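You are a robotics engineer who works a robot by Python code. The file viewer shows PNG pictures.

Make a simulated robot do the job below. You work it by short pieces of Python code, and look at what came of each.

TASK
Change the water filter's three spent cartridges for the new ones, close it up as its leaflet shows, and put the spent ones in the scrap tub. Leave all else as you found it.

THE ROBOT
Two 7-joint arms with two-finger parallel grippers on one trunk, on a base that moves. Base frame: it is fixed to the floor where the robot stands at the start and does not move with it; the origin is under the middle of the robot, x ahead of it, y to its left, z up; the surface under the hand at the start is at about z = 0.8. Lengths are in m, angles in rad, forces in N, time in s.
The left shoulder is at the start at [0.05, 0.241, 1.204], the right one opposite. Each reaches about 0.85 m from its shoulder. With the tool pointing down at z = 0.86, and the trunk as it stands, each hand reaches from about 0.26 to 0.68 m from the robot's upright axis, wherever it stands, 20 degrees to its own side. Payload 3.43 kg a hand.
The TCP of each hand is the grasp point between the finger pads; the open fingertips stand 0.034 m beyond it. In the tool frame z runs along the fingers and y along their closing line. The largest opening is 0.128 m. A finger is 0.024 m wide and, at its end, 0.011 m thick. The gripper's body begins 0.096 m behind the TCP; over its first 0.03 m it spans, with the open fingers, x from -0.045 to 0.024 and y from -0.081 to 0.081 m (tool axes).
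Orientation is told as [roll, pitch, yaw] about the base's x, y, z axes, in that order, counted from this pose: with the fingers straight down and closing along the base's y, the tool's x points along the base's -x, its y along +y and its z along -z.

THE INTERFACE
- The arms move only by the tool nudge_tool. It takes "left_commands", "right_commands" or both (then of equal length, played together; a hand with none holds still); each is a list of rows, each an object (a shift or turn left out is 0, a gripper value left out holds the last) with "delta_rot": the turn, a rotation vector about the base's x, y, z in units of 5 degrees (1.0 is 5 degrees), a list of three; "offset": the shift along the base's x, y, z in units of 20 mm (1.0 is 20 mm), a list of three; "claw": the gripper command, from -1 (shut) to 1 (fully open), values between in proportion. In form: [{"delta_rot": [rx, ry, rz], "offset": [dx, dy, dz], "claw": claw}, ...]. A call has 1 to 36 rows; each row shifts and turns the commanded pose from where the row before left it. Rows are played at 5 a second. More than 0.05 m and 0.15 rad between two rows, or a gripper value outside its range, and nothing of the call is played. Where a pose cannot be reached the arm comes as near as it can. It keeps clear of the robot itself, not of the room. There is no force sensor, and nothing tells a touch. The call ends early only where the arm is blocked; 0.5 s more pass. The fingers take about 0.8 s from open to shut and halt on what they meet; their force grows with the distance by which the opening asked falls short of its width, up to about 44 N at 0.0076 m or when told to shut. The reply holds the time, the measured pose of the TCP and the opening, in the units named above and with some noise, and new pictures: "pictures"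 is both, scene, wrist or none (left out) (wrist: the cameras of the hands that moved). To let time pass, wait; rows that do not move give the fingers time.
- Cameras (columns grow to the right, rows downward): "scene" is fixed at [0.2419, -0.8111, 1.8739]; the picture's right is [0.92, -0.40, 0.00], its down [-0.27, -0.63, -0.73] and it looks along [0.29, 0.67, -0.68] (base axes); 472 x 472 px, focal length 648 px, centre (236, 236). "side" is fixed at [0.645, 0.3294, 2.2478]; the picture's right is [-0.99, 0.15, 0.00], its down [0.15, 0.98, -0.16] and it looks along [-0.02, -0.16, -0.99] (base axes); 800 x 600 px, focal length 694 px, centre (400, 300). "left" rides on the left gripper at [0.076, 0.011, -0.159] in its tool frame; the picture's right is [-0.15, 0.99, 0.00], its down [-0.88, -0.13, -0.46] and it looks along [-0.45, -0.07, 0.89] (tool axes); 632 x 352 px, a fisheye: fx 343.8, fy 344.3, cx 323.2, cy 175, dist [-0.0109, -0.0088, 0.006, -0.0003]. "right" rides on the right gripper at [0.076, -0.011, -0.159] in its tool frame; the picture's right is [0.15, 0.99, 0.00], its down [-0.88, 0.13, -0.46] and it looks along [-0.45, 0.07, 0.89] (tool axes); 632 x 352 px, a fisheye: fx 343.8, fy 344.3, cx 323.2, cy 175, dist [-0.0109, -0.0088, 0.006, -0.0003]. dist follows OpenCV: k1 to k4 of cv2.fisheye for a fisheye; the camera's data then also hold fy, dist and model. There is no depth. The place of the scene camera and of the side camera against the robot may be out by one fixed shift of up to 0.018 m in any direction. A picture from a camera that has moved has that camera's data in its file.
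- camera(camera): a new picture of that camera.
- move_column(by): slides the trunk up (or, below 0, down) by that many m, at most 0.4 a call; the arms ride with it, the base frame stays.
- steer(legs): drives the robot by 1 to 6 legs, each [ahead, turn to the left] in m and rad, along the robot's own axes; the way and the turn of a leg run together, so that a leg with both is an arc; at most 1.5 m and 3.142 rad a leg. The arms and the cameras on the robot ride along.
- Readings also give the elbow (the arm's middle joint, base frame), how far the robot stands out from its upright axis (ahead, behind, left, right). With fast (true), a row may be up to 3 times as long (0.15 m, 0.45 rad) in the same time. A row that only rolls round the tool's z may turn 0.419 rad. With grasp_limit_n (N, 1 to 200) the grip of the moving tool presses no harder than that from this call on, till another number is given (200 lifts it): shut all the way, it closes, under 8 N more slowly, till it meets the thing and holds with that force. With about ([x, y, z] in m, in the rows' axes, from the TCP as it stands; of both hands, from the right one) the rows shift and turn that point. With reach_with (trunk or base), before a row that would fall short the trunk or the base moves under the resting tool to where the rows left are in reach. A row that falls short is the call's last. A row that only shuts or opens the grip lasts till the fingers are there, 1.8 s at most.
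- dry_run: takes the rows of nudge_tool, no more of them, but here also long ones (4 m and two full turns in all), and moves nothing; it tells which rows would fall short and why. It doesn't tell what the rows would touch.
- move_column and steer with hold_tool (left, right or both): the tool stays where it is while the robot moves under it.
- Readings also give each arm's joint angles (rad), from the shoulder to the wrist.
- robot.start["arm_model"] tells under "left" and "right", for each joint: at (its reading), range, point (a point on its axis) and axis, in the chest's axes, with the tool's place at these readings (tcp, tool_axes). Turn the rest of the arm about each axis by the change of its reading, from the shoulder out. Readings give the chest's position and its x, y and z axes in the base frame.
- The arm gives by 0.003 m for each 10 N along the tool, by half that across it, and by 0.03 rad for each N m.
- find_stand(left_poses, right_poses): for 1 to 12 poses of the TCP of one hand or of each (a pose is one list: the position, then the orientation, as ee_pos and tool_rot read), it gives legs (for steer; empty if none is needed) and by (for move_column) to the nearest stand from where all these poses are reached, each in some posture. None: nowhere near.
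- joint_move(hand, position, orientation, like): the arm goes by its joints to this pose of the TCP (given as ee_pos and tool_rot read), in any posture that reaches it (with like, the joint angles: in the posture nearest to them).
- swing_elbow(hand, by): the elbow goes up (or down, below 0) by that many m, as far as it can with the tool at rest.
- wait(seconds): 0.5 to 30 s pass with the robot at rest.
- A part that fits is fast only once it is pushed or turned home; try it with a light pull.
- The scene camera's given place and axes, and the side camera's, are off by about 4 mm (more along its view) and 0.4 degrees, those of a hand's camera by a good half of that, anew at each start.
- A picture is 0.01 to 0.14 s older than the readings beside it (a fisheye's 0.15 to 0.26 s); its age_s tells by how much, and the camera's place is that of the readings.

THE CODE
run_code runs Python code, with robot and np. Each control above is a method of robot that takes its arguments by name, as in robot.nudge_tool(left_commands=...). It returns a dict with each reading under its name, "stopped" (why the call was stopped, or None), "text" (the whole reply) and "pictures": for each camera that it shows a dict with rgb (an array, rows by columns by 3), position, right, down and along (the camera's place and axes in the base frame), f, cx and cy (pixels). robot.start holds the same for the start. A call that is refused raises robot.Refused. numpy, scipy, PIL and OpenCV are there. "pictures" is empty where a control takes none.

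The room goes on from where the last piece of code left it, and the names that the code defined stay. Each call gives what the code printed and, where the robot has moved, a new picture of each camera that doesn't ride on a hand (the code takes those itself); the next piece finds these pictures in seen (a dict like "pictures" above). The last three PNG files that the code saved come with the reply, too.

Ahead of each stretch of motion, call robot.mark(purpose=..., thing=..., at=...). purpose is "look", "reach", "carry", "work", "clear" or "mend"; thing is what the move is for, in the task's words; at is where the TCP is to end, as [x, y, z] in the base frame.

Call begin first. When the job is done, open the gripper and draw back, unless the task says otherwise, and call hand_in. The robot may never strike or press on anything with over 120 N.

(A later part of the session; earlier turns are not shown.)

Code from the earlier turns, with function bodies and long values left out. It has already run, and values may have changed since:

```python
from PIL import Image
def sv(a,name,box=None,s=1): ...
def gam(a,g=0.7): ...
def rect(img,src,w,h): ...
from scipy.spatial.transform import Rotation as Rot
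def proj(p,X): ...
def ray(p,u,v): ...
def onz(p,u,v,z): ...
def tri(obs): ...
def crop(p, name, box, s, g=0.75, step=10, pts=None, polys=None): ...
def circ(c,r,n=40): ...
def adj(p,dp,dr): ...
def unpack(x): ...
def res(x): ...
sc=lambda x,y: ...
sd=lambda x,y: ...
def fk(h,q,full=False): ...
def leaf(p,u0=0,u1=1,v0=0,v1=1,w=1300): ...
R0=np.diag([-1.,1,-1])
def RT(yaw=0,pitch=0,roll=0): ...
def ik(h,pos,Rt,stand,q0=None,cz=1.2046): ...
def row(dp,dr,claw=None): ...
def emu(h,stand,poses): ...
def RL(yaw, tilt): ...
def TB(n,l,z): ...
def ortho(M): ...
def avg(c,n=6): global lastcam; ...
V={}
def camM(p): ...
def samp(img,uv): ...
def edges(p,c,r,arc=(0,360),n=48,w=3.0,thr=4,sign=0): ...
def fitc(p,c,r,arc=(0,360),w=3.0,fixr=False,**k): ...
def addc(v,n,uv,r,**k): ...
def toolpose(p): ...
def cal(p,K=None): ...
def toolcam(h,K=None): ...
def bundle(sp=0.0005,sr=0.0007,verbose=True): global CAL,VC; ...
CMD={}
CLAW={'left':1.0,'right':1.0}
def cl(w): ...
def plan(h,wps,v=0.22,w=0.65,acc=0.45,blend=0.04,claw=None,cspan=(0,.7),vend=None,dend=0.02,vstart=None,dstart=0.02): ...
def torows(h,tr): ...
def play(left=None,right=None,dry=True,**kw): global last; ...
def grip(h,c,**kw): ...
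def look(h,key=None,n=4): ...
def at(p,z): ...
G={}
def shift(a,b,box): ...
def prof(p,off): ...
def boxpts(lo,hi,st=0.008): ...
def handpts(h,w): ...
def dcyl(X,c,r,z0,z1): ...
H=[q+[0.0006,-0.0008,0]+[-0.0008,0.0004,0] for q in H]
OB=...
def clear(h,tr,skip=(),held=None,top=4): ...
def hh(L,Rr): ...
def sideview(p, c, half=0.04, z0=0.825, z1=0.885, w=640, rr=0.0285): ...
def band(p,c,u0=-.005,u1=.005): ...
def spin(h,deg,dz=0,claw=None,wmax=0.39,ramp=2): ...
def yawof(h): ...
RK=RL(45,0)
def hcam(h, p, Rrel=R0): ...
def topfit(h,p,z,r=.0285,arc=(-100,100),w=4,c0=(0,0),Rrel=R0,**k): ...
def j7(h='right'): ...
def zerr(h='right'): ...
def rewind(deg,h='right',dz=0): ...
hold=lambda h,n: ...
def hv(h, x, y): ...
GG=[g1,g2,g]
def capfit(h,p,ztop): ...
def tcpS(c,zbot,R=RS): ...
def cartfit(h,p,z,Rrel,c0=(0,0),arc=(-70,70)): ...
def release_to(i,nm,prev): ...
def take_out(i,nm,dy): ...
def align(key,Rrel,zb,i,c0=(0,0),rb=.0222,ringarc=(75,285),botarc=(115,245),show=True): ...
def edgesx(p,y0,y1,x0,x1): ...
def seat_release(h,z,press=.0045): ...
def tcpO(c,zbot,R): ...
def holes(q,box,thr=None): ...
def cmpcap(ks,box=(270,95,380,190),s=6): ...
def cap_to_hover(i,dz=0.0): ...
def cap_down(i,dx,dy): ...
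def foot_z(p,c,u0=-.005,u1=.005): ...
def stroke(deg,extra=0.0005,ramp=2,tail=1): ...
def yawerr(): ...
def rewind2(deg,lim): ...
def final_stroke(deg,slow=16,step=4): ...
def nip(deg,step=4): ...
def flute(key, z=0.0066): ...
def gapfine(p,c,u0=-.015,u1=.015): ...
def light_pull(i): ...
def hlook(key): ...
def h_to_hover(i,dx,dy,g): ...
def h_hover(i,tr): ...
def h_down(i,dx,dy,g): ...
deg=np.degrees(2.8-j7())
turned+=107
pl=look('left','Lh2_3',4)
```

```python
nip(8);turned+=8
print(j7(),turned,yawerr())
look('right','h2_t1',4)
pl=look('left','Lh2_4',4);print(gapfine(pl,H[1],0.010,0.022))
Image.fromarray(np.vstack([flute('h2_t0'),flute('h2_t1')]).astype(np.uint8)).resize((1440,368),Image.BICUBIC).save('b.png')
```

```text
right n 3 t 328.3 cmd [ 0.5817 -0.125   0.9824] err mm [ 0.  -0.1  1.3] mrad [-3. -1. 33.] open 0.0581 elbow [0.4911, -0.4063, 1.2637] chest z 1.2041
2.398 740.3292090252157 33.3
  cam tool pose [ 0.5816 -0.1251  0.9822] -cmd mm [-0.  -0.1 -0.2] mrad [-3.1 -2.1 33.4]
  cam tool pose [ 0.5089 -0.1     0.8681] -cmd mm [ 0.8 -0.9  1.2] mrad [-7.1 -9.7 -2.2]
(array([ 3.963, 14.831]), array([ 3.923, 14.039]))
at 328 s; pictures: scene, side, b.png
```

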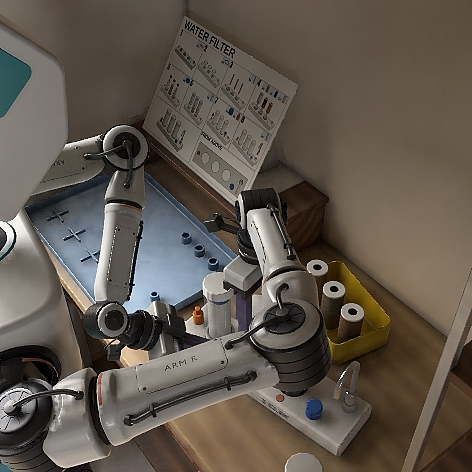

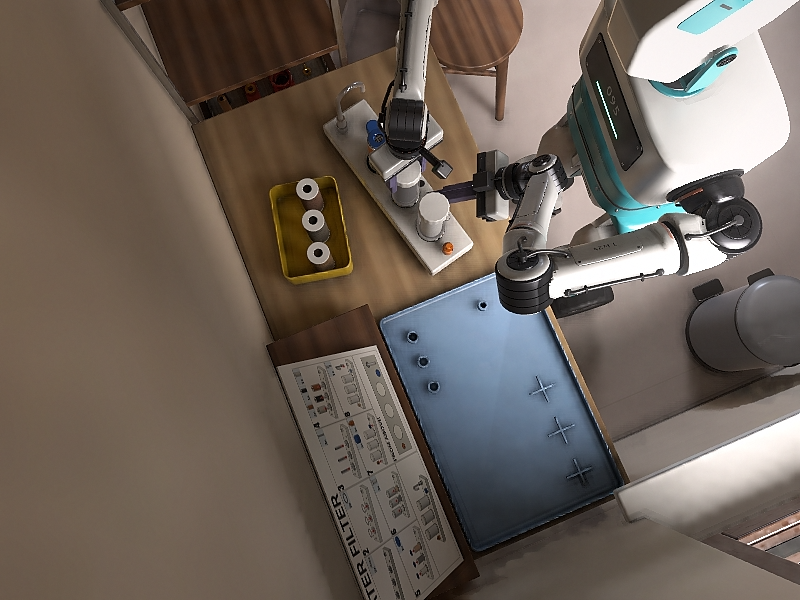

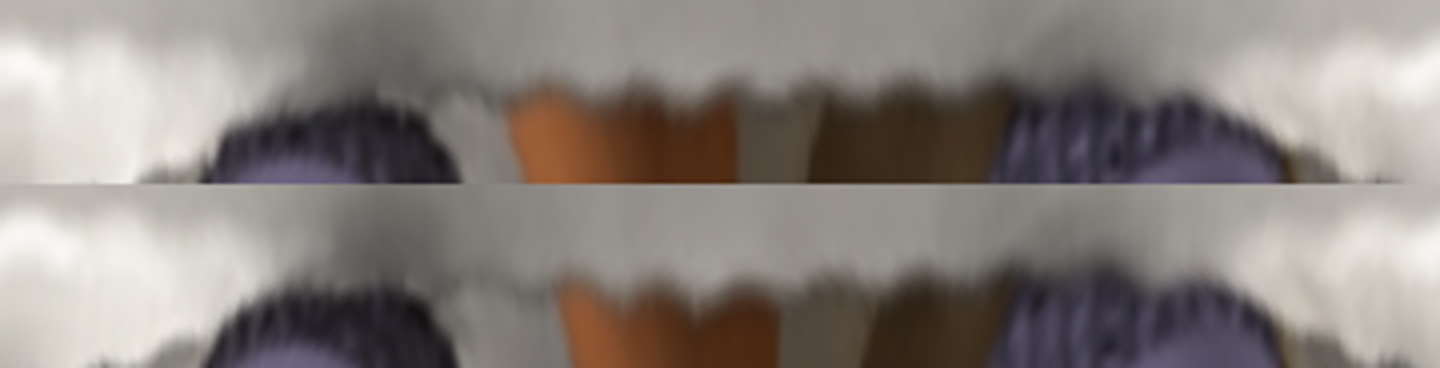

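```python
pl=light_pull(1);print(gapfine(pl,H[1],0.010,0.022))
OB['H2']=(H[1],0.029,0.83,0.991);OB.pop('P2',None)
k=CMD['right'][0];R1=CMD['right'][1];P=G['P3']+np.array([-0.0007,0.0,0])
tr=[(t[0],t[1],cl(0.072)) for t in plan('right',[(at(k,1.05),R1),(at(P,1.05),RK),(P,RK)],v=0.22,w=0.72,blend=[0.02,0.035],vend=0.1,dend=0.03)]
clear('right',tr,skip=('P3','H2'),top=6);print(yawof('right'))
```

```text
right n 3 t 328.9 cmd [ 0.5817 -0.125   0.9869] err mm [ 0.  -0.  -3.2] mrad [-3. -1.  5.] open 0.058 elbow [0.4911, -0.4063, 1.2637] chest z 1.2037
  cam tool pose [ 0.5818 -0.1251  0.9822] -cmd mm [ 0.1 -0.1 -4.7] mrad [-3.  -2.1  5.3]
  cam tool pose [ 0.5093 -0.1     0.8681] -cmd mm [ 1.2 -0.9  1.2] mrad [-7.6 -9.  -2.4]
(array([ 3.981, 15.082]), array([ 3.961, 14.268]))
right clear [('post', 0.046), ('H3', 0.053), ('H1', 0.056), ('spout', 0.08), ('table', 0.107), ('T2', 0.141)]
-61.8028494589871
at 329 s; pictures: scene, side
```

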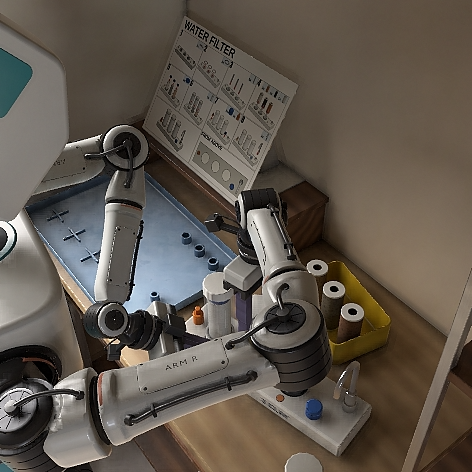

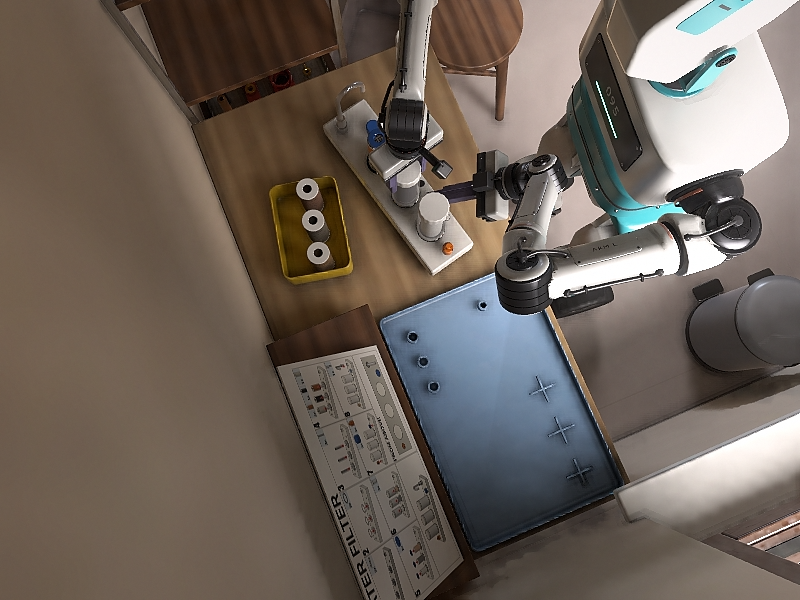

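```python
robot.mark(purpose='clear',thing='second housing',at=list(at(k,1.05)))
grip('right',cl(0.072),grasp_limit_n=200)
robot.mark(purpose='reach',thing='clear housing of the third cartridge',at=list(P))
play(right=tr+tr[-1:])
hlook('h3_p')
```

```text
right n 1 t 329.9 cmd [ 0.5817 -0.125   0.9869] err mm [ 1.5 -0.9 -0.4] mrad [-2. -2. -4.] open 0.0718 elbow [0.4927, -0.408, 1.266] chest z 1.2039
right n 23 t 334.9 cmd [ 0.5282 -0.4146  0.941 ] err mm [ 0.8 -1.5  0.2] mrad [1. 0. 4.] open 0.0718 elbow [0.3275, -0.6363, 1.2147] chest z 1.2032
  cam tool pose [ 0.5279 -0.4156  0.9408] -cmd mm [-0.3 -0.9 -0.2] mrad [3.1 0.  2.3]
top (array([0.001 , 0.0013, 0.0066]), np.float64(0.027640149850294424), np.float64(0.3773111467255094), 47)
foot (array([ 0.0029,  0.0005, -0.1405]), np.float64(0.03006262901588821), np.float64(0.3643881008851906), 45)
at 335 s; pictures: scene, side, a.png
```

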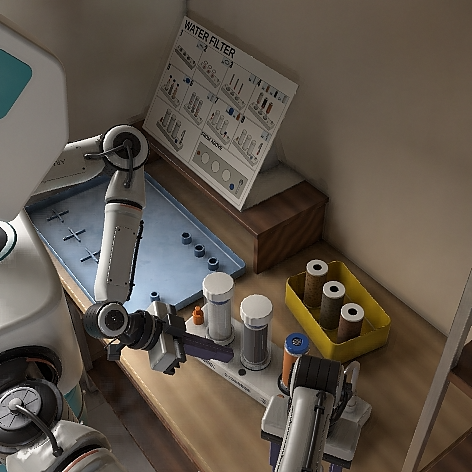

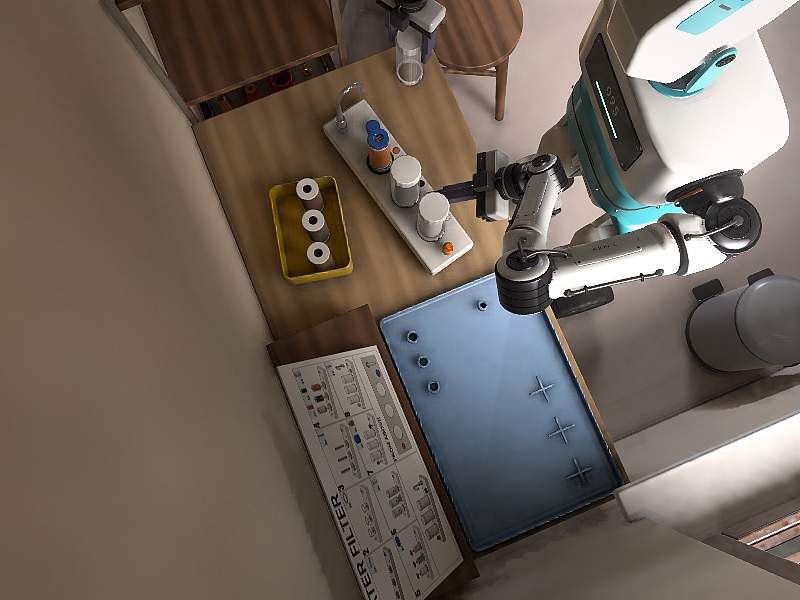

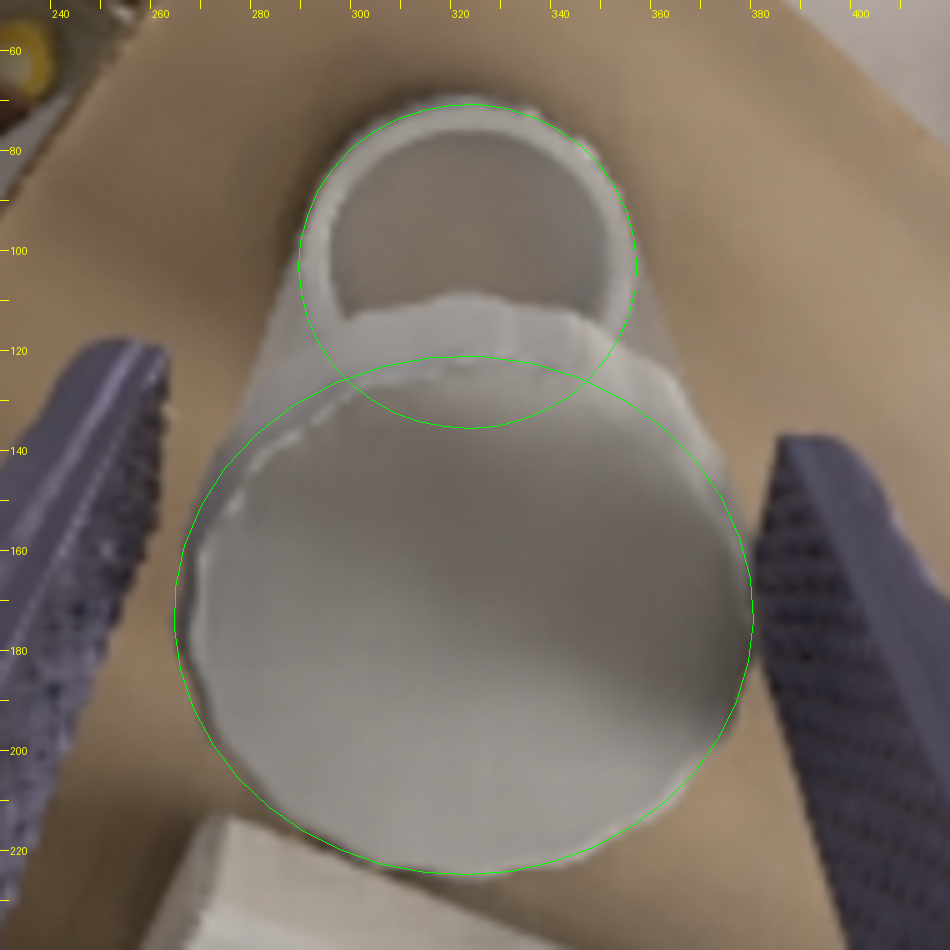

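```python
tr=h_to_hover(3,0.0003,0.0006,GG[2])
print(np.round([np.r_[t[0],np.degrees(Rot.from_matrix(t[1]@R0.T).as_euler('xyz')[2])] for t in tr],3))
print(robot.dry_run(right_commands=torows('right',tr))['text'])
```

```text
right n 2 t 336.2 cmd [ 0.528 -0.414  0.941] err mm [ 0.3 -0.4  0.5] mrad [ 1. -3.  4.] open 0.0577 elbow [0.3275, -0.6363, 1.2147] chest z 1.2032
  cam tool pose [ 0.5284 -0.4161  0.9409] -cmd mm [ 0.5 -2.1 -0.1] mrad [ 1.  -1.9  3.3]
top (array([0.0002, 0.0001, 0.0066]), np.float64(0.02821380195426189), np.float64(0.540755471120919), 32)
foot (array([ 0.0015, -0.    , -0.1405]), np.float64(0.029424913437741847), np.float64(0.2849127728672265), 48)
hh 0.1659541326538207
right clear [('held-H3', 0.009), ('held-spout', 0.024), ('post', 0.027), ('held-H2', 0.033), ('spout', 0.081), ('H2', 0.091)]
[[   0.528   -0.414    0.95    45.   ]
 [   0.528   -0.414    0.977   45.152]
 [   0.528   -0.414    1.013   51.154]
 [   0.528   -0.414    1.039   62.026]
 [   0.528   -0.414    1.073   76.55 ]
 [   0.528   -0.414    1.106   90.939]
 [   0.529   -0.412    1.128  102.164]
 [   0.534   -0.4      1.138  112.951]
 [   0.545   -0.377    1.138  125.77 ]
 [   0.557   -0.351    1.138  140.371]
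 [   0.568   -0.325    1.138  154.971]
 [   0.58    -0.299    1.138  169.572]
 [   0.592   -0.273    1.138 -175.828]
 [   0.604   -0.247    1.138 -161.227]
 [   0.614   -0.224    1.138 -148.183]
 [   0.62    -0.21     1.136 -140.669]
 [   0.623   -0.206    1.123 -138.044]
 [   0.623   -0.206    1.114 -138.   ]]
every row is in reach
at 336 s; pictures: scene, side, a.png
```

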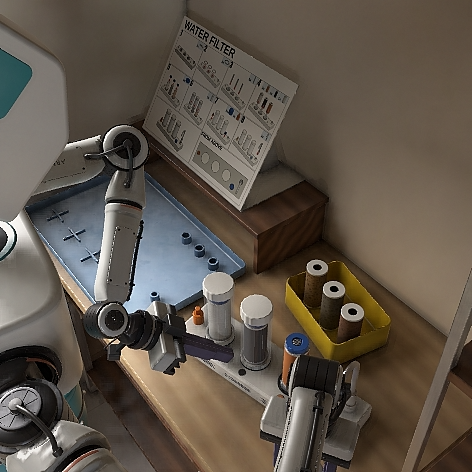

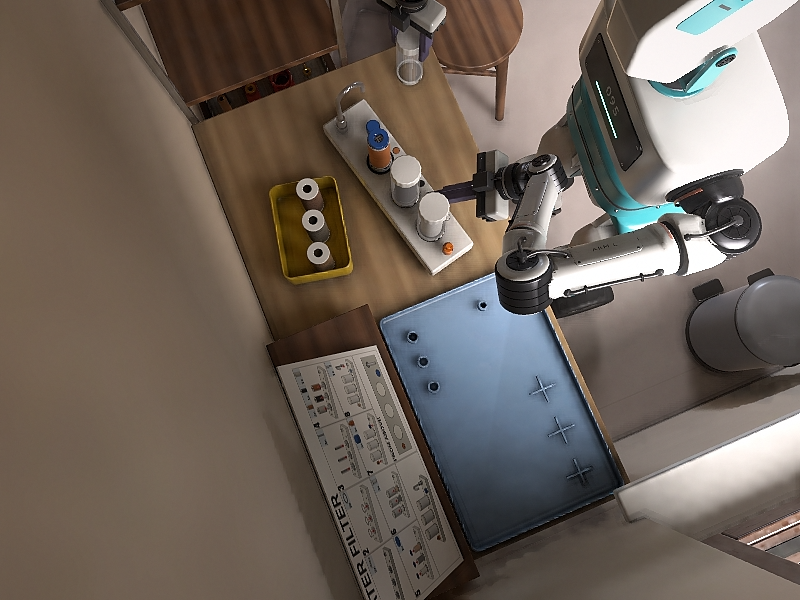

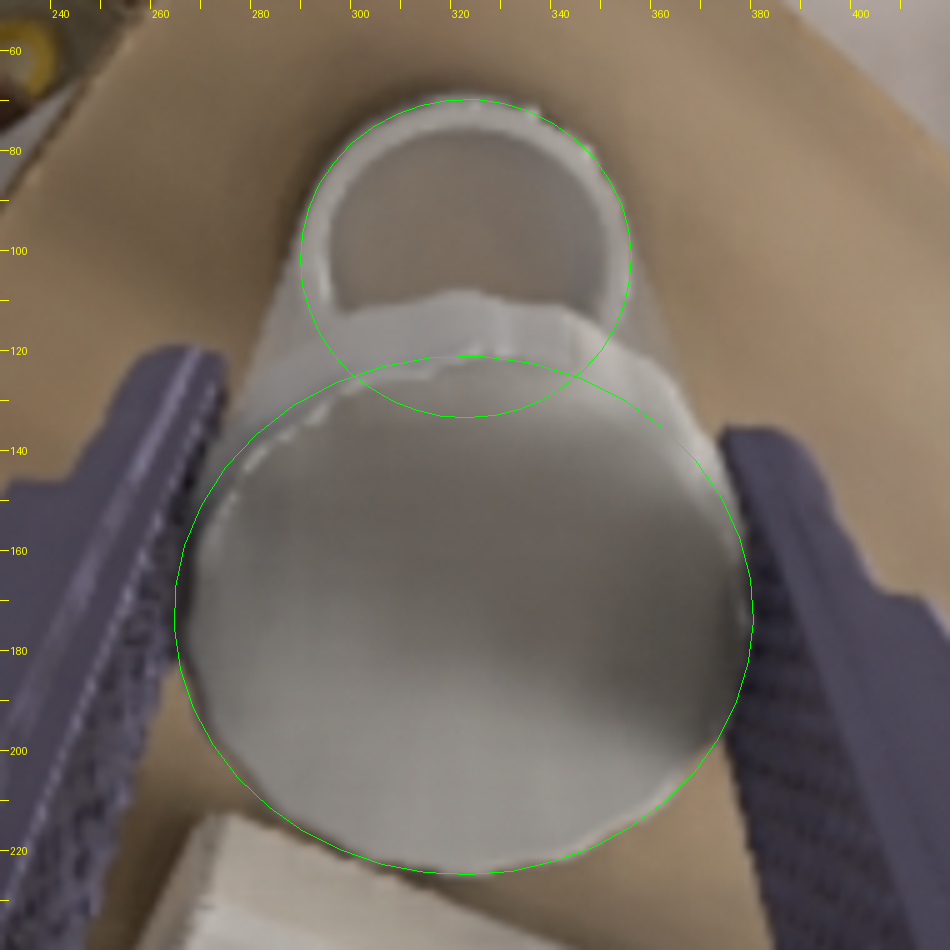

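```python
k=CMD['right'][0];g=GG[2]
tr=plan('right',[(at(k,0.985),RK),([0.532,-0.345,1.138],RL(110,0)),(at(g,1.138),RL(222,0)),(at(g,1.114),RL(222,0))],v=0.22,w=1.3,blend=[0.025,0.04,0.018],vend=0.07,dend=0.012)
clear('right',tr,skip=('P3',),held=(0.029,-0.1435,0.0066),top=6)
h_hover(3,tr)
```

```text
right clear [('held-H3', 0.009), ('held-spout', 0.031), ('held-H2', 0.033), ('post', 0.047), ('spout', 0.081), ('H2', 0.091)]
right n 18 t 340.2 cmd [ 0.6225 -0.2057  1.114 ] err mm [ 1.  -0.3 -0.4] mrad [-1.  1. -2.] open 0.0577 elbow [0.4774, -0.4577, 1.2772] chest z 1.2006
-2.766
  cam tool pose [ 0.6237 -0.2071  1.1153] -cmd mm [ 1.1 -1.4  1.3] mrad [-3.   2.3 -3. ]
top (array([ 0.0012, -0.0002,  0.0066]), np.float64(0.02669995160863069), np.float64(0.37017849539095105), 41)
foot (array([ 0.0018, -0.0011, -0.1405]), np.float64(0.029631822774845575), np.float64(0.18190564259223496), 44)
ring (array([-0.0005, -0.0019, -0.2758]), np.float64(0.029187015005358405), np.float64(0.1101528001485889), 48)
at 340 s; pictures: scene, side, a.png, b.png
```

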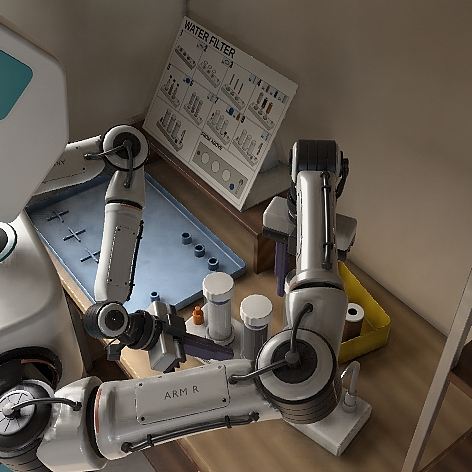

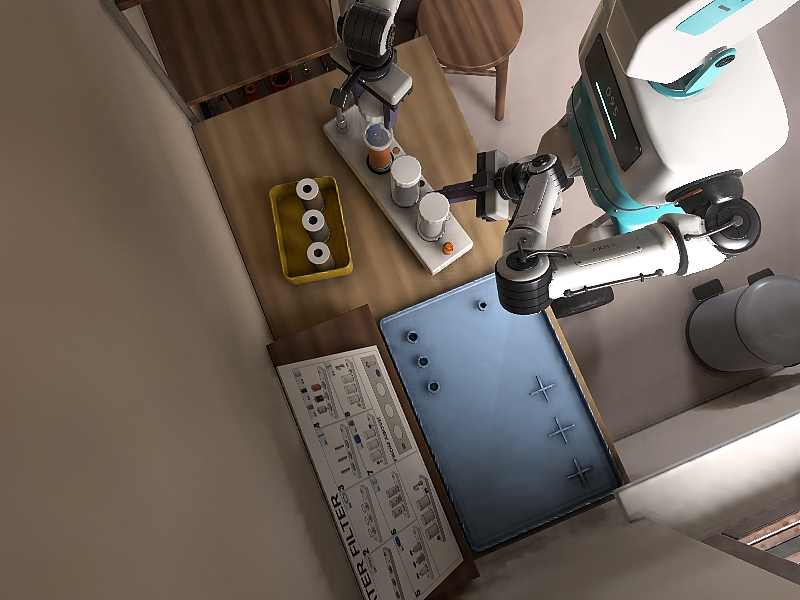

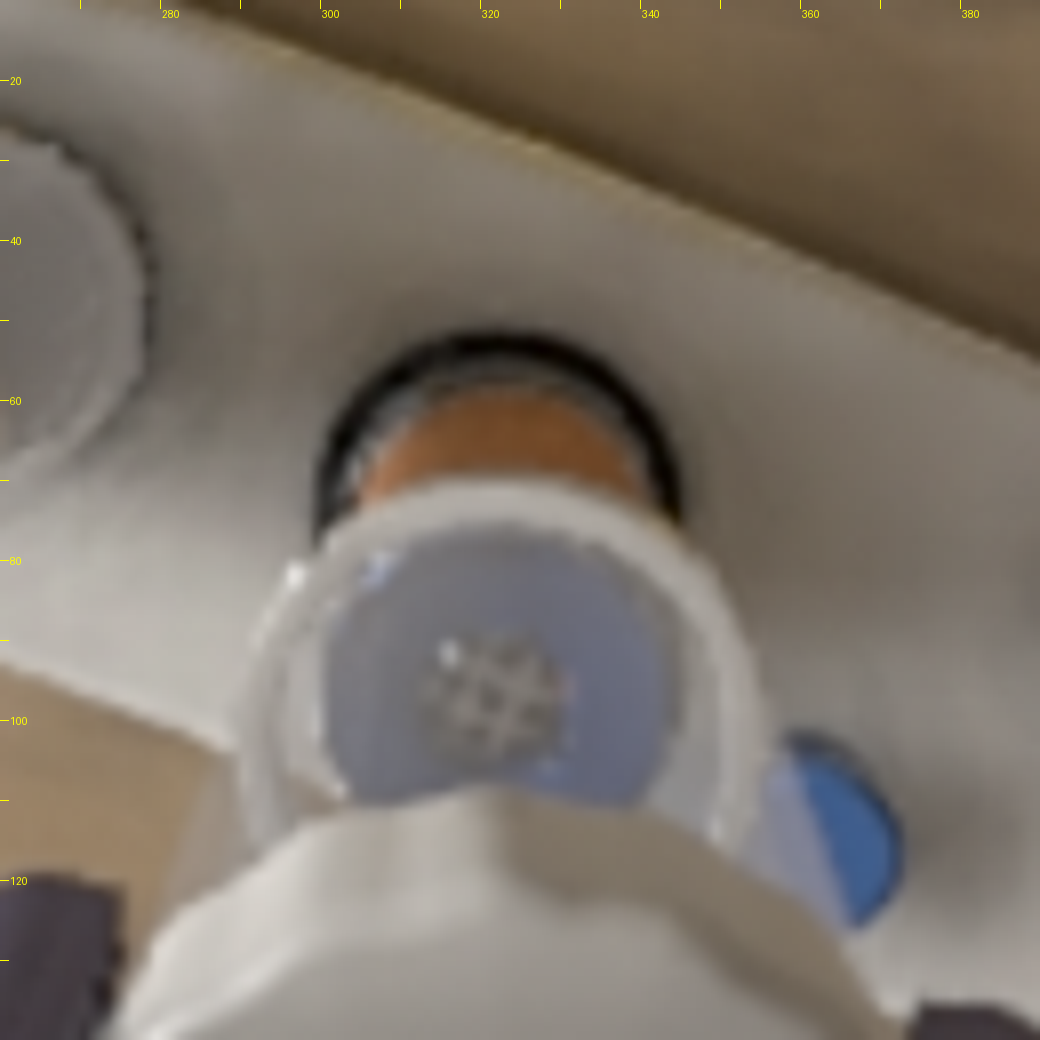

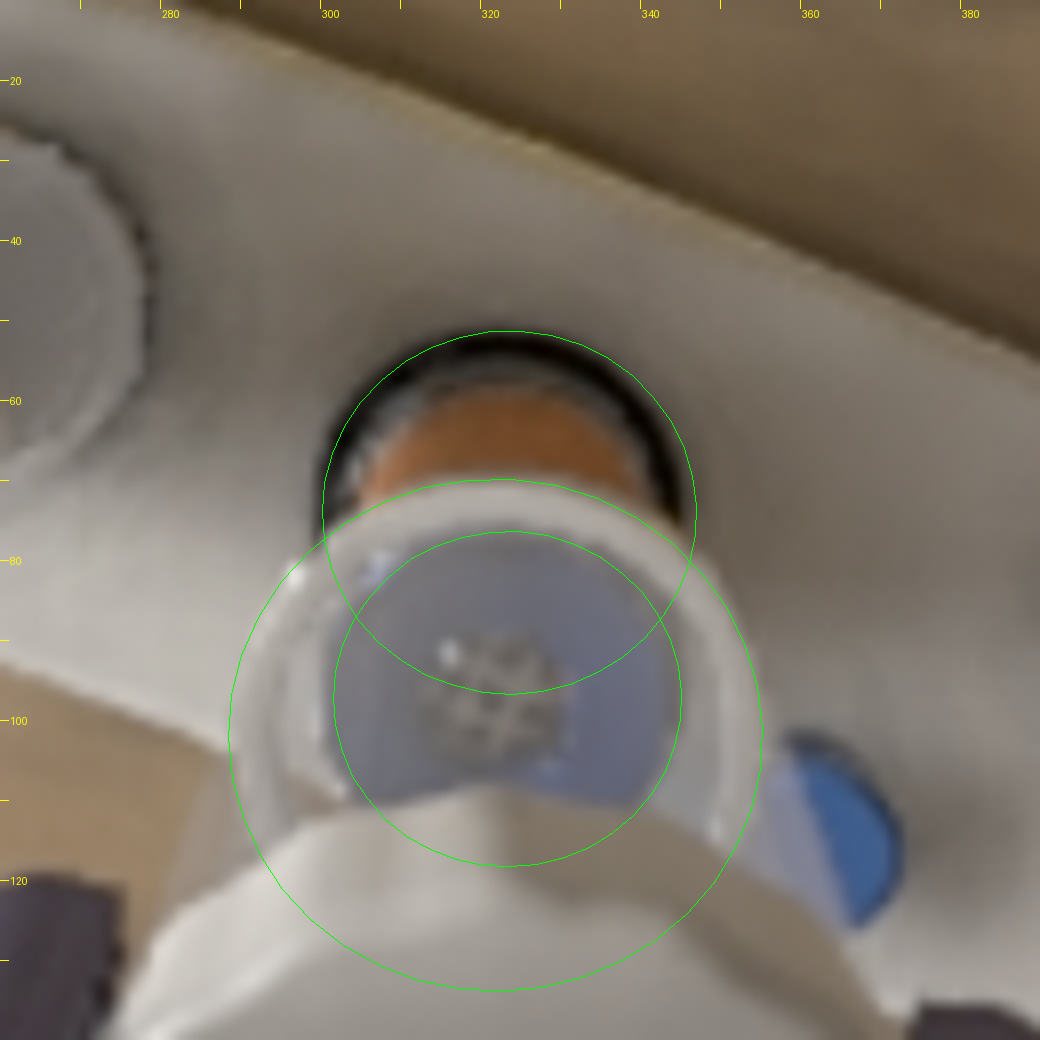

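```python
pl=h_down(3,-0.0008,-0.0003,GG[2])
print(foot_z(pl,H[2]))
```

```text
right n 3 t 341.1 cmd [ 0.6229 -0.2049  1.087 ] err mm [-0.  -1.5  0.2] mrad [-1.  1. -2.] open 0.0577 elbow [0.4767, -0.4609, 1.2648] chest z 1.2065
hh 0.12620519132081415
right n 8 t 342.8 cmd [ 0.6227 -0.2053  0.988 ] err mm [ 1.  -0.1  4.4] mrad [ 1. -1. -2.] open 0.0577 elbow [0.4791, -0.4704, 1.2217] chest z 1.2043
  cam tool pose [ 0.509  -0.0997  0.8681] -cmd mm [ 0.9 -0.6  1.2] mrad [-7.2 -9.5 -2. ]
  cam tool pose [ 0.6235 -0.2053  0.9916] -cmd mm [ 0.7 -0.   3.6] mrad [ 1.2 -1.5 -3. ]
(array([ 0.0003, -0.0012,  0.0066]), np.float64(0.027884644985605708), np.float64(0.3615073276779281), 47) -2.731
[838.03   9.77]
at 343 s; pictures: scene, side, a.png, b.png
```

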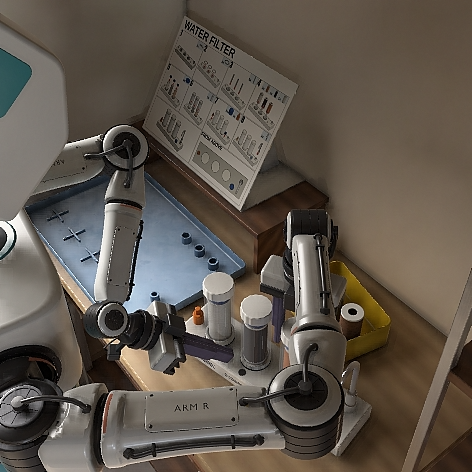

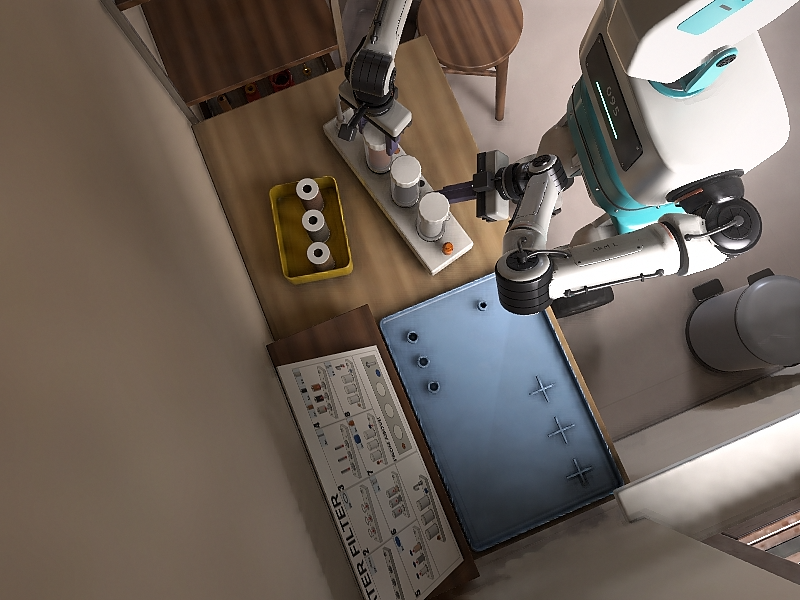

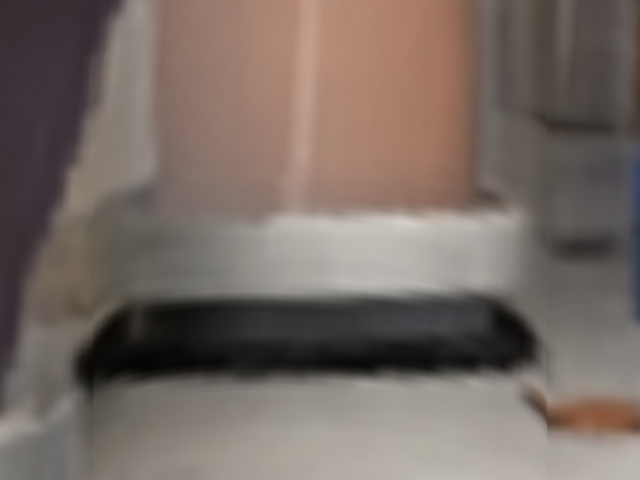

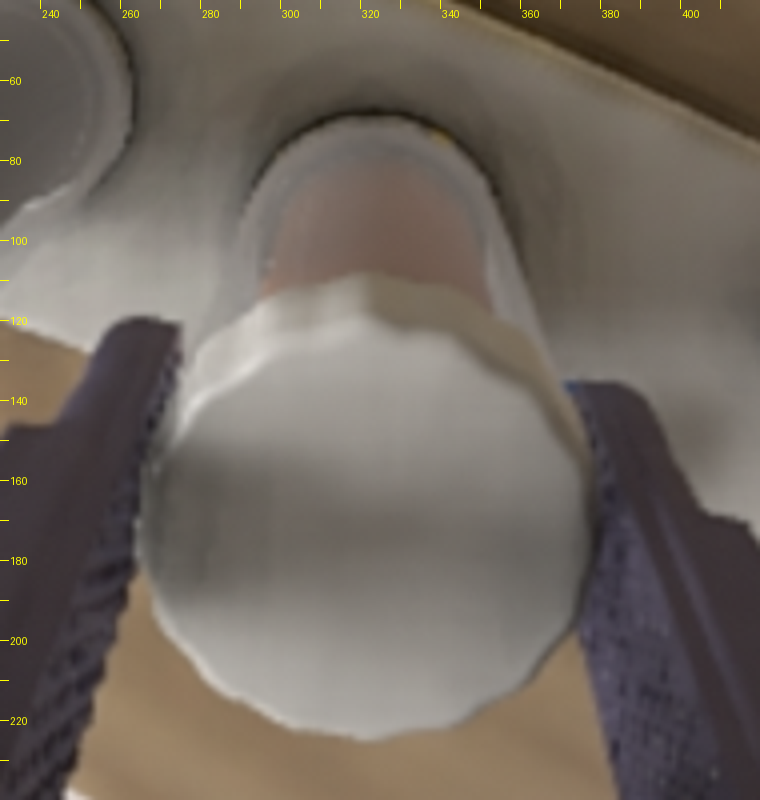

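```python
OB.pop('P3',None)
deg=np.degrees(2.8-j7());print(deg)
robot.mark(purpose='work',thing='screw the third housing home',at=list(at(CMD['right'][0],0.983)))
clear('right',[(t[0],t[1],cl(0.069)) for t in spin('right',-deg,dz=-0.005)],skip=('H3',))
stroke(deg,extra=-0.0005);turned=deg
print(j7(),turned,yawerr())
pl=look('left','Lh3_1',4);print(foot_z(pl,H[2]))
Image.fromarray(sideview(pl,H[2]).astype(np.uint8)).save('a.png')
```

```text
316.90295648685833
right clear [('H2', 0.008), ('spout', 0.017), ('knob', 0.089), ('H1', 0.098)]
right n 18 t 346.6 cmd [ 0.6227 -0.2053  0.9859] err mm [ 0.7 -0.8  2.2] mrad [-1. -1. -5.] open 0.0577 elbow [0.4799, -0.4691, 1.2455] chest z 1.2038
2.789 316.90295648685833 -4.6
  cam tool pose [ 0.509  -0.0998  0.8681] -cmd mm [ 0.9 -0.7  1.2] mrad [-7.  -9.6 -1.8]
[838.15   7.14]
at 347 s; pictures: scene, side, a.png
```

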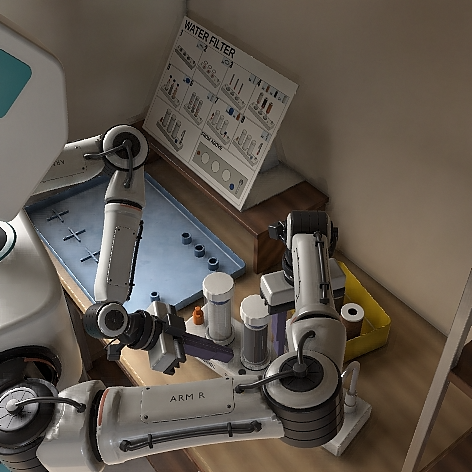

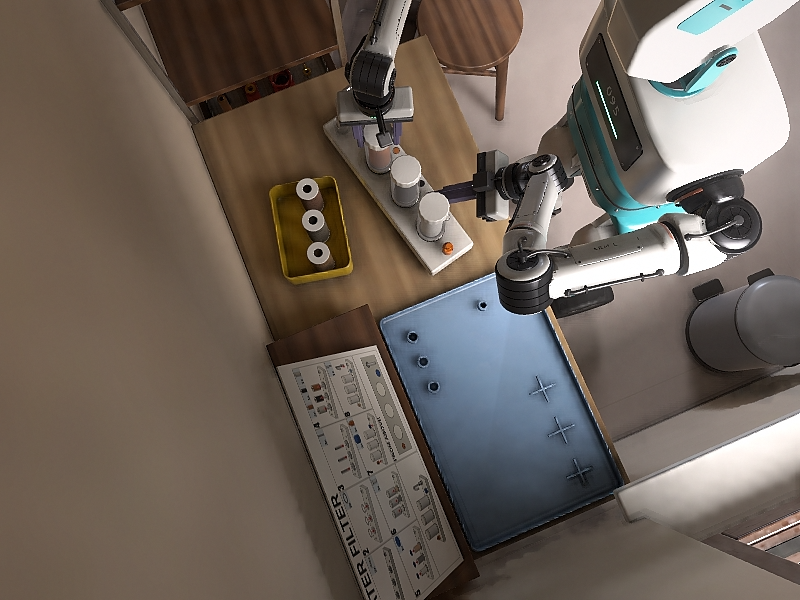

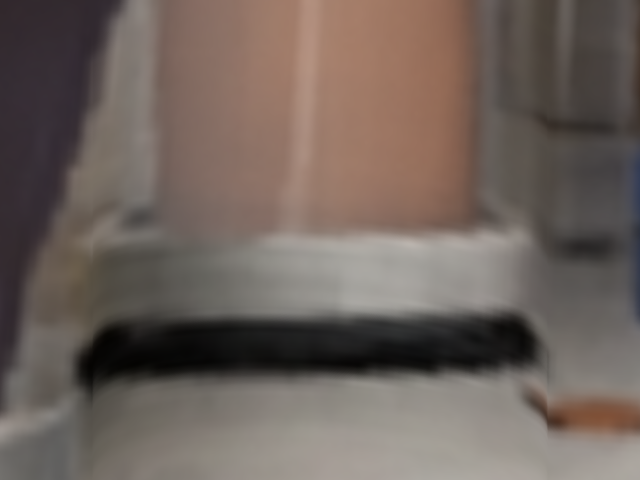

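```python
rewind(320,dz=0.001);print(j7(),last['right_opening'])
stroke(320);turned+=320
print(j7(),turned,yawerr())
pl=look('left','Lh3_2',4);print(foot_z(pl,H[2]),gapfine(pl,H[2]))
for k_ in ['L3','L4','L5','L6','L7']:print(k_,gapfine(cal(V[k_]),H[2]))
Image.fromarray(sideview(pl,H[2]).astype(np.uint8)).save('a.png')
```

```text
right n 1 t 347.2 cmd [ 0.6227 -0.2053  0.9869] err mm [ 1.  -1.4  0.3] mrad [ 1. -0. -7.] open 0.0689 elbow [0.4774, -0.4722, 1.2446] chest z 1.2034
right n 17 t 351.0 cmd [ 0.6227 -0.2053  0.9869] err mm [ 1.4 -0.5  0.1] mrad [0. 0. 5.] open 0.0689 elbow [0.4852, -0.4691, 1.217] chest z 1.2037
right n 1 t 352.2 cmd [ 0.6227 -0.2053  0.9869] err mm [ 0.4 -1.1  0.6] mrad [ 2.  4. -3.] open 0.058 elbow [0.4804, -0.4678, 1.2176] chest z 1.2037
-2.789 0.058
right n 18 t 356.1 cmd [ 0.6227 -0.2053  0.9837] err mm [ 0.2 -0.   1.3] mrad [ 0.  0. -3.] open 0.058 elbow [0.4798, -0.4659, 1.2456] chest z 1.2022
2.786 636.9029564868583 -2.6
  cam tool pose [ 0.5089 -0.0999  0.8681] -cmd mm [ 0.8 -0.8  1.2] mrad [-7.4 -9.6 -2.4]
[838.15   4.26] (array([ 4.402, 14.436]), array([ 4.499, 14.871]))
L3 (array([ 4.351, 14.6  ]), array([ 4.442, 14.819]))
L4 (array([ 4.23 , 14.154]), array([ 4.365, 14.56 ]))
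L5 (array([ 4.944, 14.064]), array([ 4.83 , 14.194]))
L6 (array([ 5.282, 17.392]), array([ 5.436, 16.807]))
L7 (array([ 6.557, 17.066]), array([ 6.625, 16.994]))
at 356 s; pictures: scene, side, a.png
```

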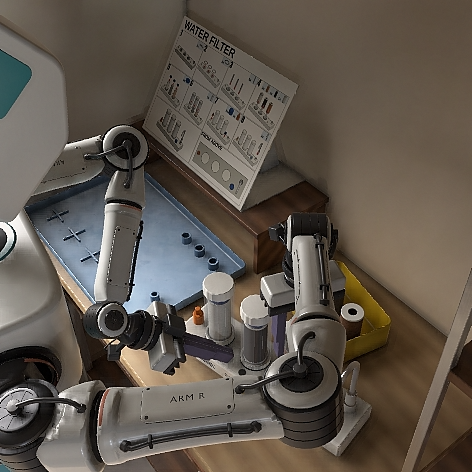

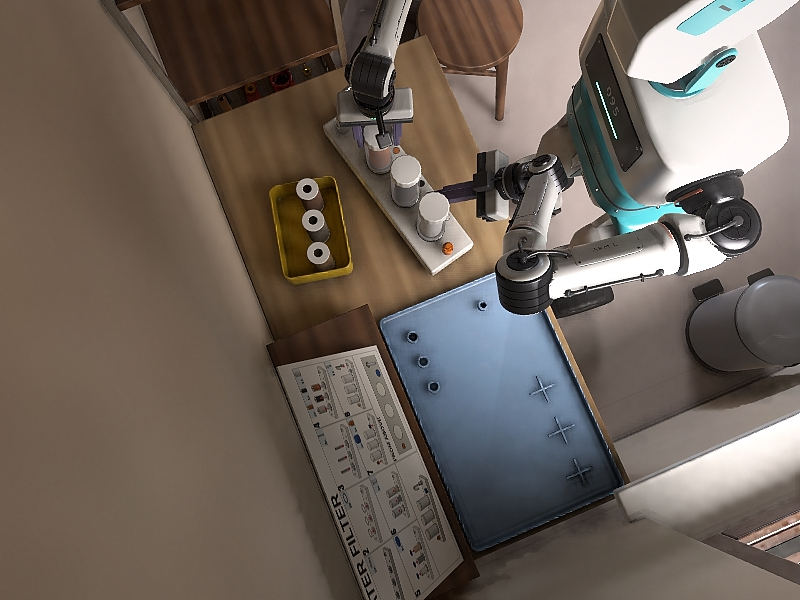

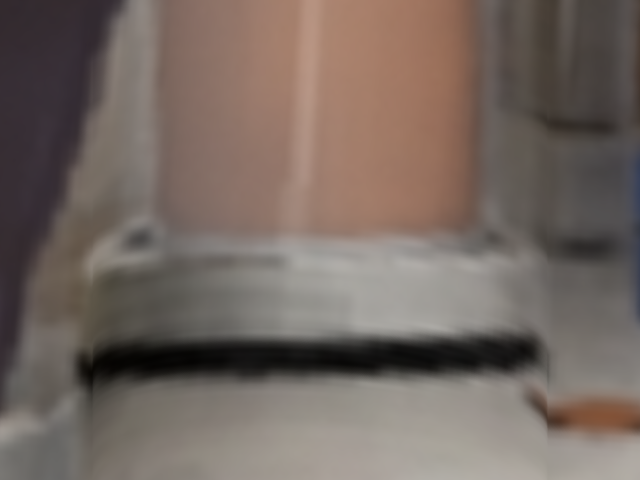

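```python
rewind2(125,24);print(j7(),last['right_opening'],yawerr())
look('right','h3_t0',4)
final_stroke(100);turned+=100
print(j7(),turned,yawerr())
look('right','h3_t1',4)
pl=look('left','Lh3_3',4);print(foot_z(pl,H[2]),gapfine(pl,H[2]))
Image.fromarray(sideview(pl,H[2]).astype(np.uint8)).save('a.png')
Image.fromarray(np.vstack([flute('h3_t0'),flute('h3_t1')]).astype(np.uint8)).resize((1440,368),Image.BICUBIC).save('b.png')
```

```text
right n 1 t 356.8 cmd [ 0.6227 -0.2053  0.9837] err mm [ 1.7 -0.7  1.5] mrad [ 0.  0. -3.] open 0.069 elbow [0.4758, -0.4659, 1.2461] chest z 1.2026
right n 8 t 358.8 cmd [ 0.6227 -0.2053  0.9837] err mm [ 1.9 -0.3  0.3] mrad [3. 2. 7.] open 0.069 elbow [0.4802, -0.4712, 1.2297] chest z 1.2033
right n 1 t 359.8 cmd [ 0.6227 -0.2053  0.9837] err mm [0.4 0.4 1.4] mrad [ 3.  2. -1.] open 0.0579 elbow [0.4787, -0.4697, 1.2312] chest z 1.2033
0.613 0.0579 -1.3
  cam tool pose [ 0.6224 -0.207   0.9845] -cmd mm [-0.4 -1.8  0.8] mrad [ 2.2  2.1 -1.7]
right n 11 t 362.2 cmd [ 0.6227 -0.2053  0.9824] err mm [-0.  -0.4  1. ] mrad [-3. -3. 27.] open 0.0589 elbow [0.4787, -0.4688, 1.2387] chest z 1.1997
2.328 736.9029564868583 27.0
  cam tool pose [ 0.6219 -0.2069  0.9834] -cmd mm [-0.9 -1.6  1.1] mrad [-3.2 -3.1 28.5]
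  cam tool pose [ 0.5093 -0.0997  0.868 ] -cmd mm [ 1.1 -0.6  1.1] mrad [-7.3 -9.2 -1.9]
[838.15   3.88] (array([ 3.712, 13.559]), array([ 3.702, 13.529]))
at 362 s; pictures: scene, side, a.png, b.png
```

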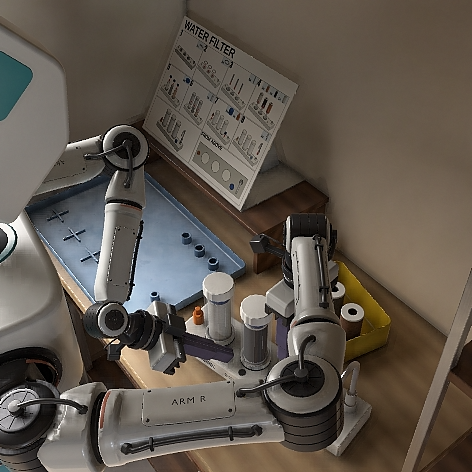

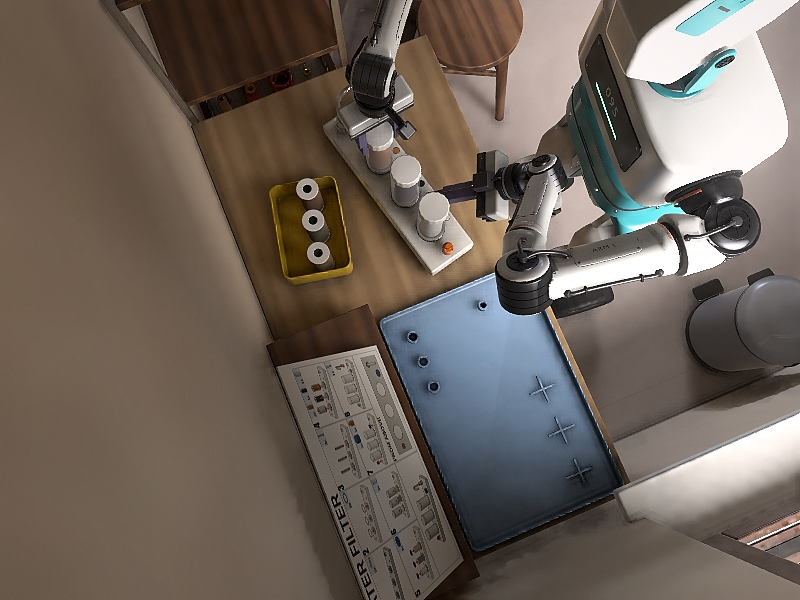

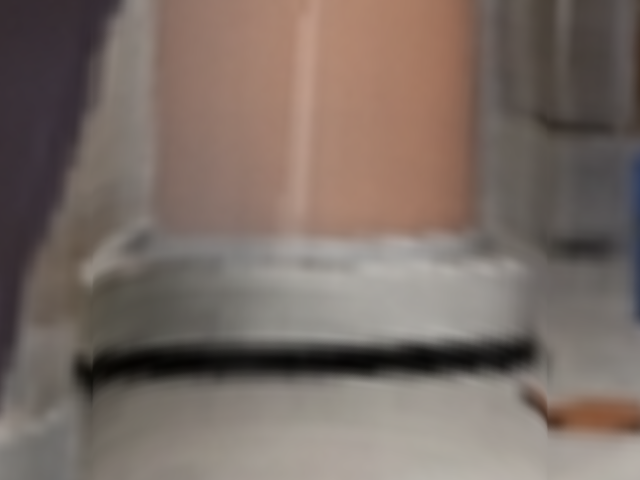

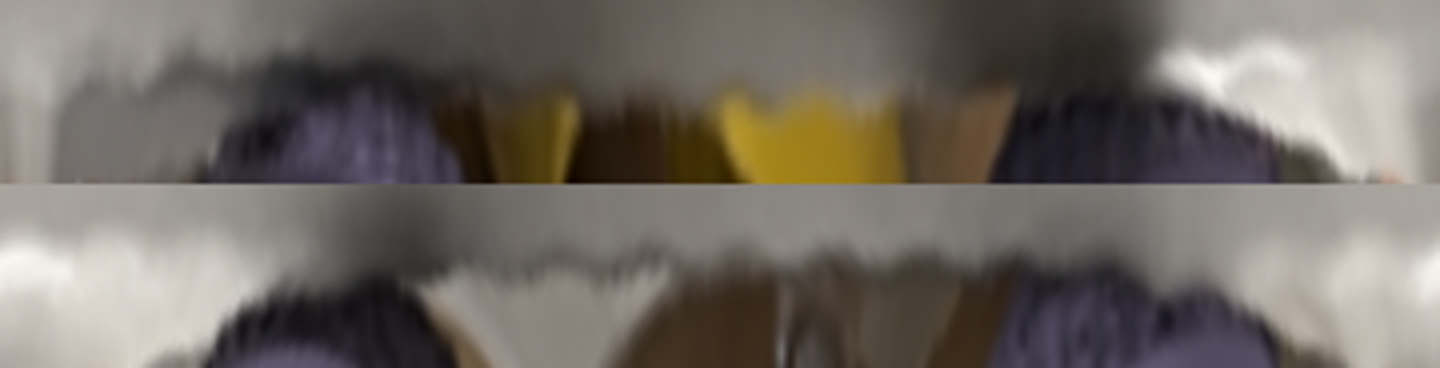

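```python
pl=light_pull(2);print(gapfine(pl,H[2]),gapfine(pl,H[1],0.010,0.022),gapfine(pl,H[0]))
OB['H3']=(H[2],0.029,0.83,0.991)
k=CMD['right'][0];R1=CMD['right'][1];print(yawof('right'))
c_old=CLAW['right'];CLAW['right']=cl(0.072)
trR=plan('right',[(at(k,1.06),R1),([0.44,-0.31,1.09],RL(-30,0))],v=0.2,w=0.7,blend=0.03,claw=1,cspan=(0.4,0.9))
CLAW['right']=c_old
TPc=CMD['left'][0];RPc=CMD['left'][1]
trL=plan('left',[(TPc+[0,0,0.04]-RPc[:,2]*0.05,RPc),([0.41,0.04,1.04],RL(-9,8))],v=0.2,w=0.7,blend=0.03,claw=1,cspan=(0.55,1.0),vstart=0.08,dstart=0.015)
clear('right',trR[2:],top=5);clear('left',trL[1:],top=5)
n=max(len(trL),len(trR));A=trL+trL[-1:]*(n-len(trL));B=trR+trR[-1:]*(n-len(trR))
print(len(trL),len(trR),'hh',min(hh(a,b) for a,b in zip(A,B)))
print(robot.dry_run(left_commands=torows('left',A),right_commands=torows('right',B))['text'])
```

```text
right n 3 t 362.8 cmd [ 0.6227 -0.2053  0.9869] err mm [ 0.1 -0.4 -3.5] mrad [-3. -2.  4.] open 0.0585 elbow [0.4787, -0.4688, 1.2387] chest z 1.1996
  cam tool pose [ 0.622  -0.2069  0.9834] -cmd mm [-0.7 -1.6 -3.5] mrad [-1.6 -2.6  4.2]
  cam tool pose [ 0.5093 -0.0998  0.868 ] -cmd mm [ 1.2 -0.7  1.1] mrad [-7.1 -9.3 -2. ]
code119:8: RuntimeWarning: invalid value encountered in scalar divide
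  j=a+np.argmax(sg*gd[a:b]);w=np.clip(sg*gd[j-8:j+9],0,None)**2;return (z[j-8:j+9]*w).sum()/w.sum()
(array([3.736,   nan]), array([3.761,   nan])) (array([ 3.916, 13.717]), array([ 3.916, 13.531])) (array([ 3.997, 13.947]), array([ 3.996, 14.188]))
-68.6653676493757
right clear [('H3', 0.025), ('spout', 0.059), ('H2', 0.061), ('H1', 0.143), ('T3', 0.151)]
left clear [('H1', 0.019), ('H2', 0.026), ('table', 0.059), ('inlet', 0.079), ('H3', 0.103)]
11 10 hh 0.12759565732489225
every row is in reach
at 363 s; pictures: scene, side
```

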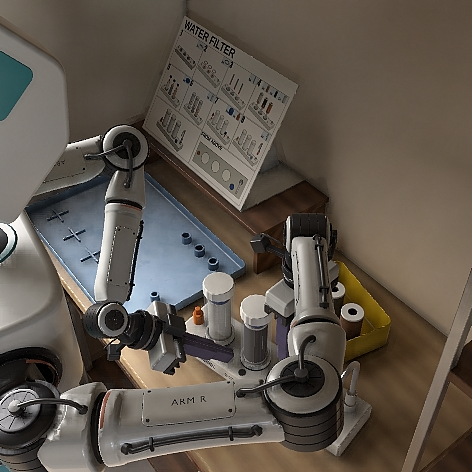

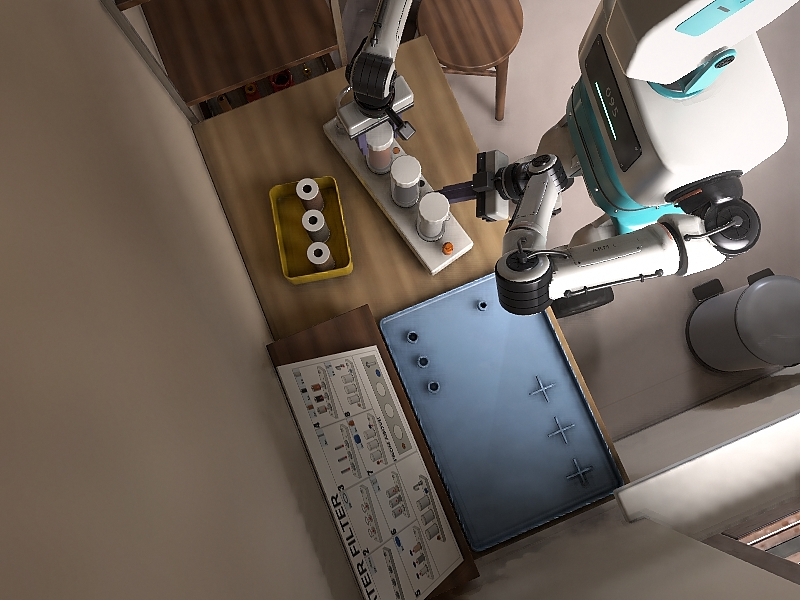

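```python
robot.mark(purpose='clear',thing='water filter',at=[0.44,-0.31,1.09])
grip('right',cl(0.072),grasp_limit_n=200)
play(left=A+A[-1:],right=B+B[-1:])
s=avg('scene',6);V['end_scene']=s;d=avg('side',6);V['end_side']=d
a=crop(V['scene1'],None,(160,230,400,472),2.8,g=0.65);b=crop(s,None,(160,230,400,472),2.8,g=0.65)
M=Image.new('RGB',(a.size[0]*2,a.size[1]));M.paste(a,(0,0));M.paste(b,(a.size[0],0));M.save('a.png')
a=crop(V['side'],None,(240,50,520,330),2.4,g=0.7);b=crop(d,None,(240,50,520,330),2.4,g=0.7)
M=Image.new('RGB',(a.size[0]*2,a.size[1]));M.paste(a,(0,0));M.paste(b,(a.size[0],0));M.save('b.png')
pl=avg('left',4);pr=avg('right',4)
Image.fromarray(np.clip(gam(np.vstack([pl['rgb'],pr['rgb']]),.7),0,255).astype(np.uint8)).resize((1106,1232),Image.BICUBIC).save('c.png')
```

```text
right n 1 t 363.7 cmd [ 0.6227 -0.2053  0.9869] err mm [ 1.6 -2.6 -0.8] mrad [-1.  2. -1.] open 0.0725 elbow [0.4774, -0.472, 1.2383] chest z 1.1998
left n 12 t 366.4 cmd [0.41 0.04 1.04] err mm [-0.4 -1.4  2.6] mrad [-2.  1. -3.] open 0.1278 elbow [0.3216, 0.3374, 1.3194] chest z 1.2039
right n 12 t 366.4 cmd [ 0.44 -0.31  1.09] err mm [ 1.3 -1.8  0.9] mrad [-4. -0. -4.] open 0.128 elbow [0.379, -0.5992, 1.2641] chest z 1.2039
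at 366 s; pictures: scene, side, a.png, b.png, c.png
```

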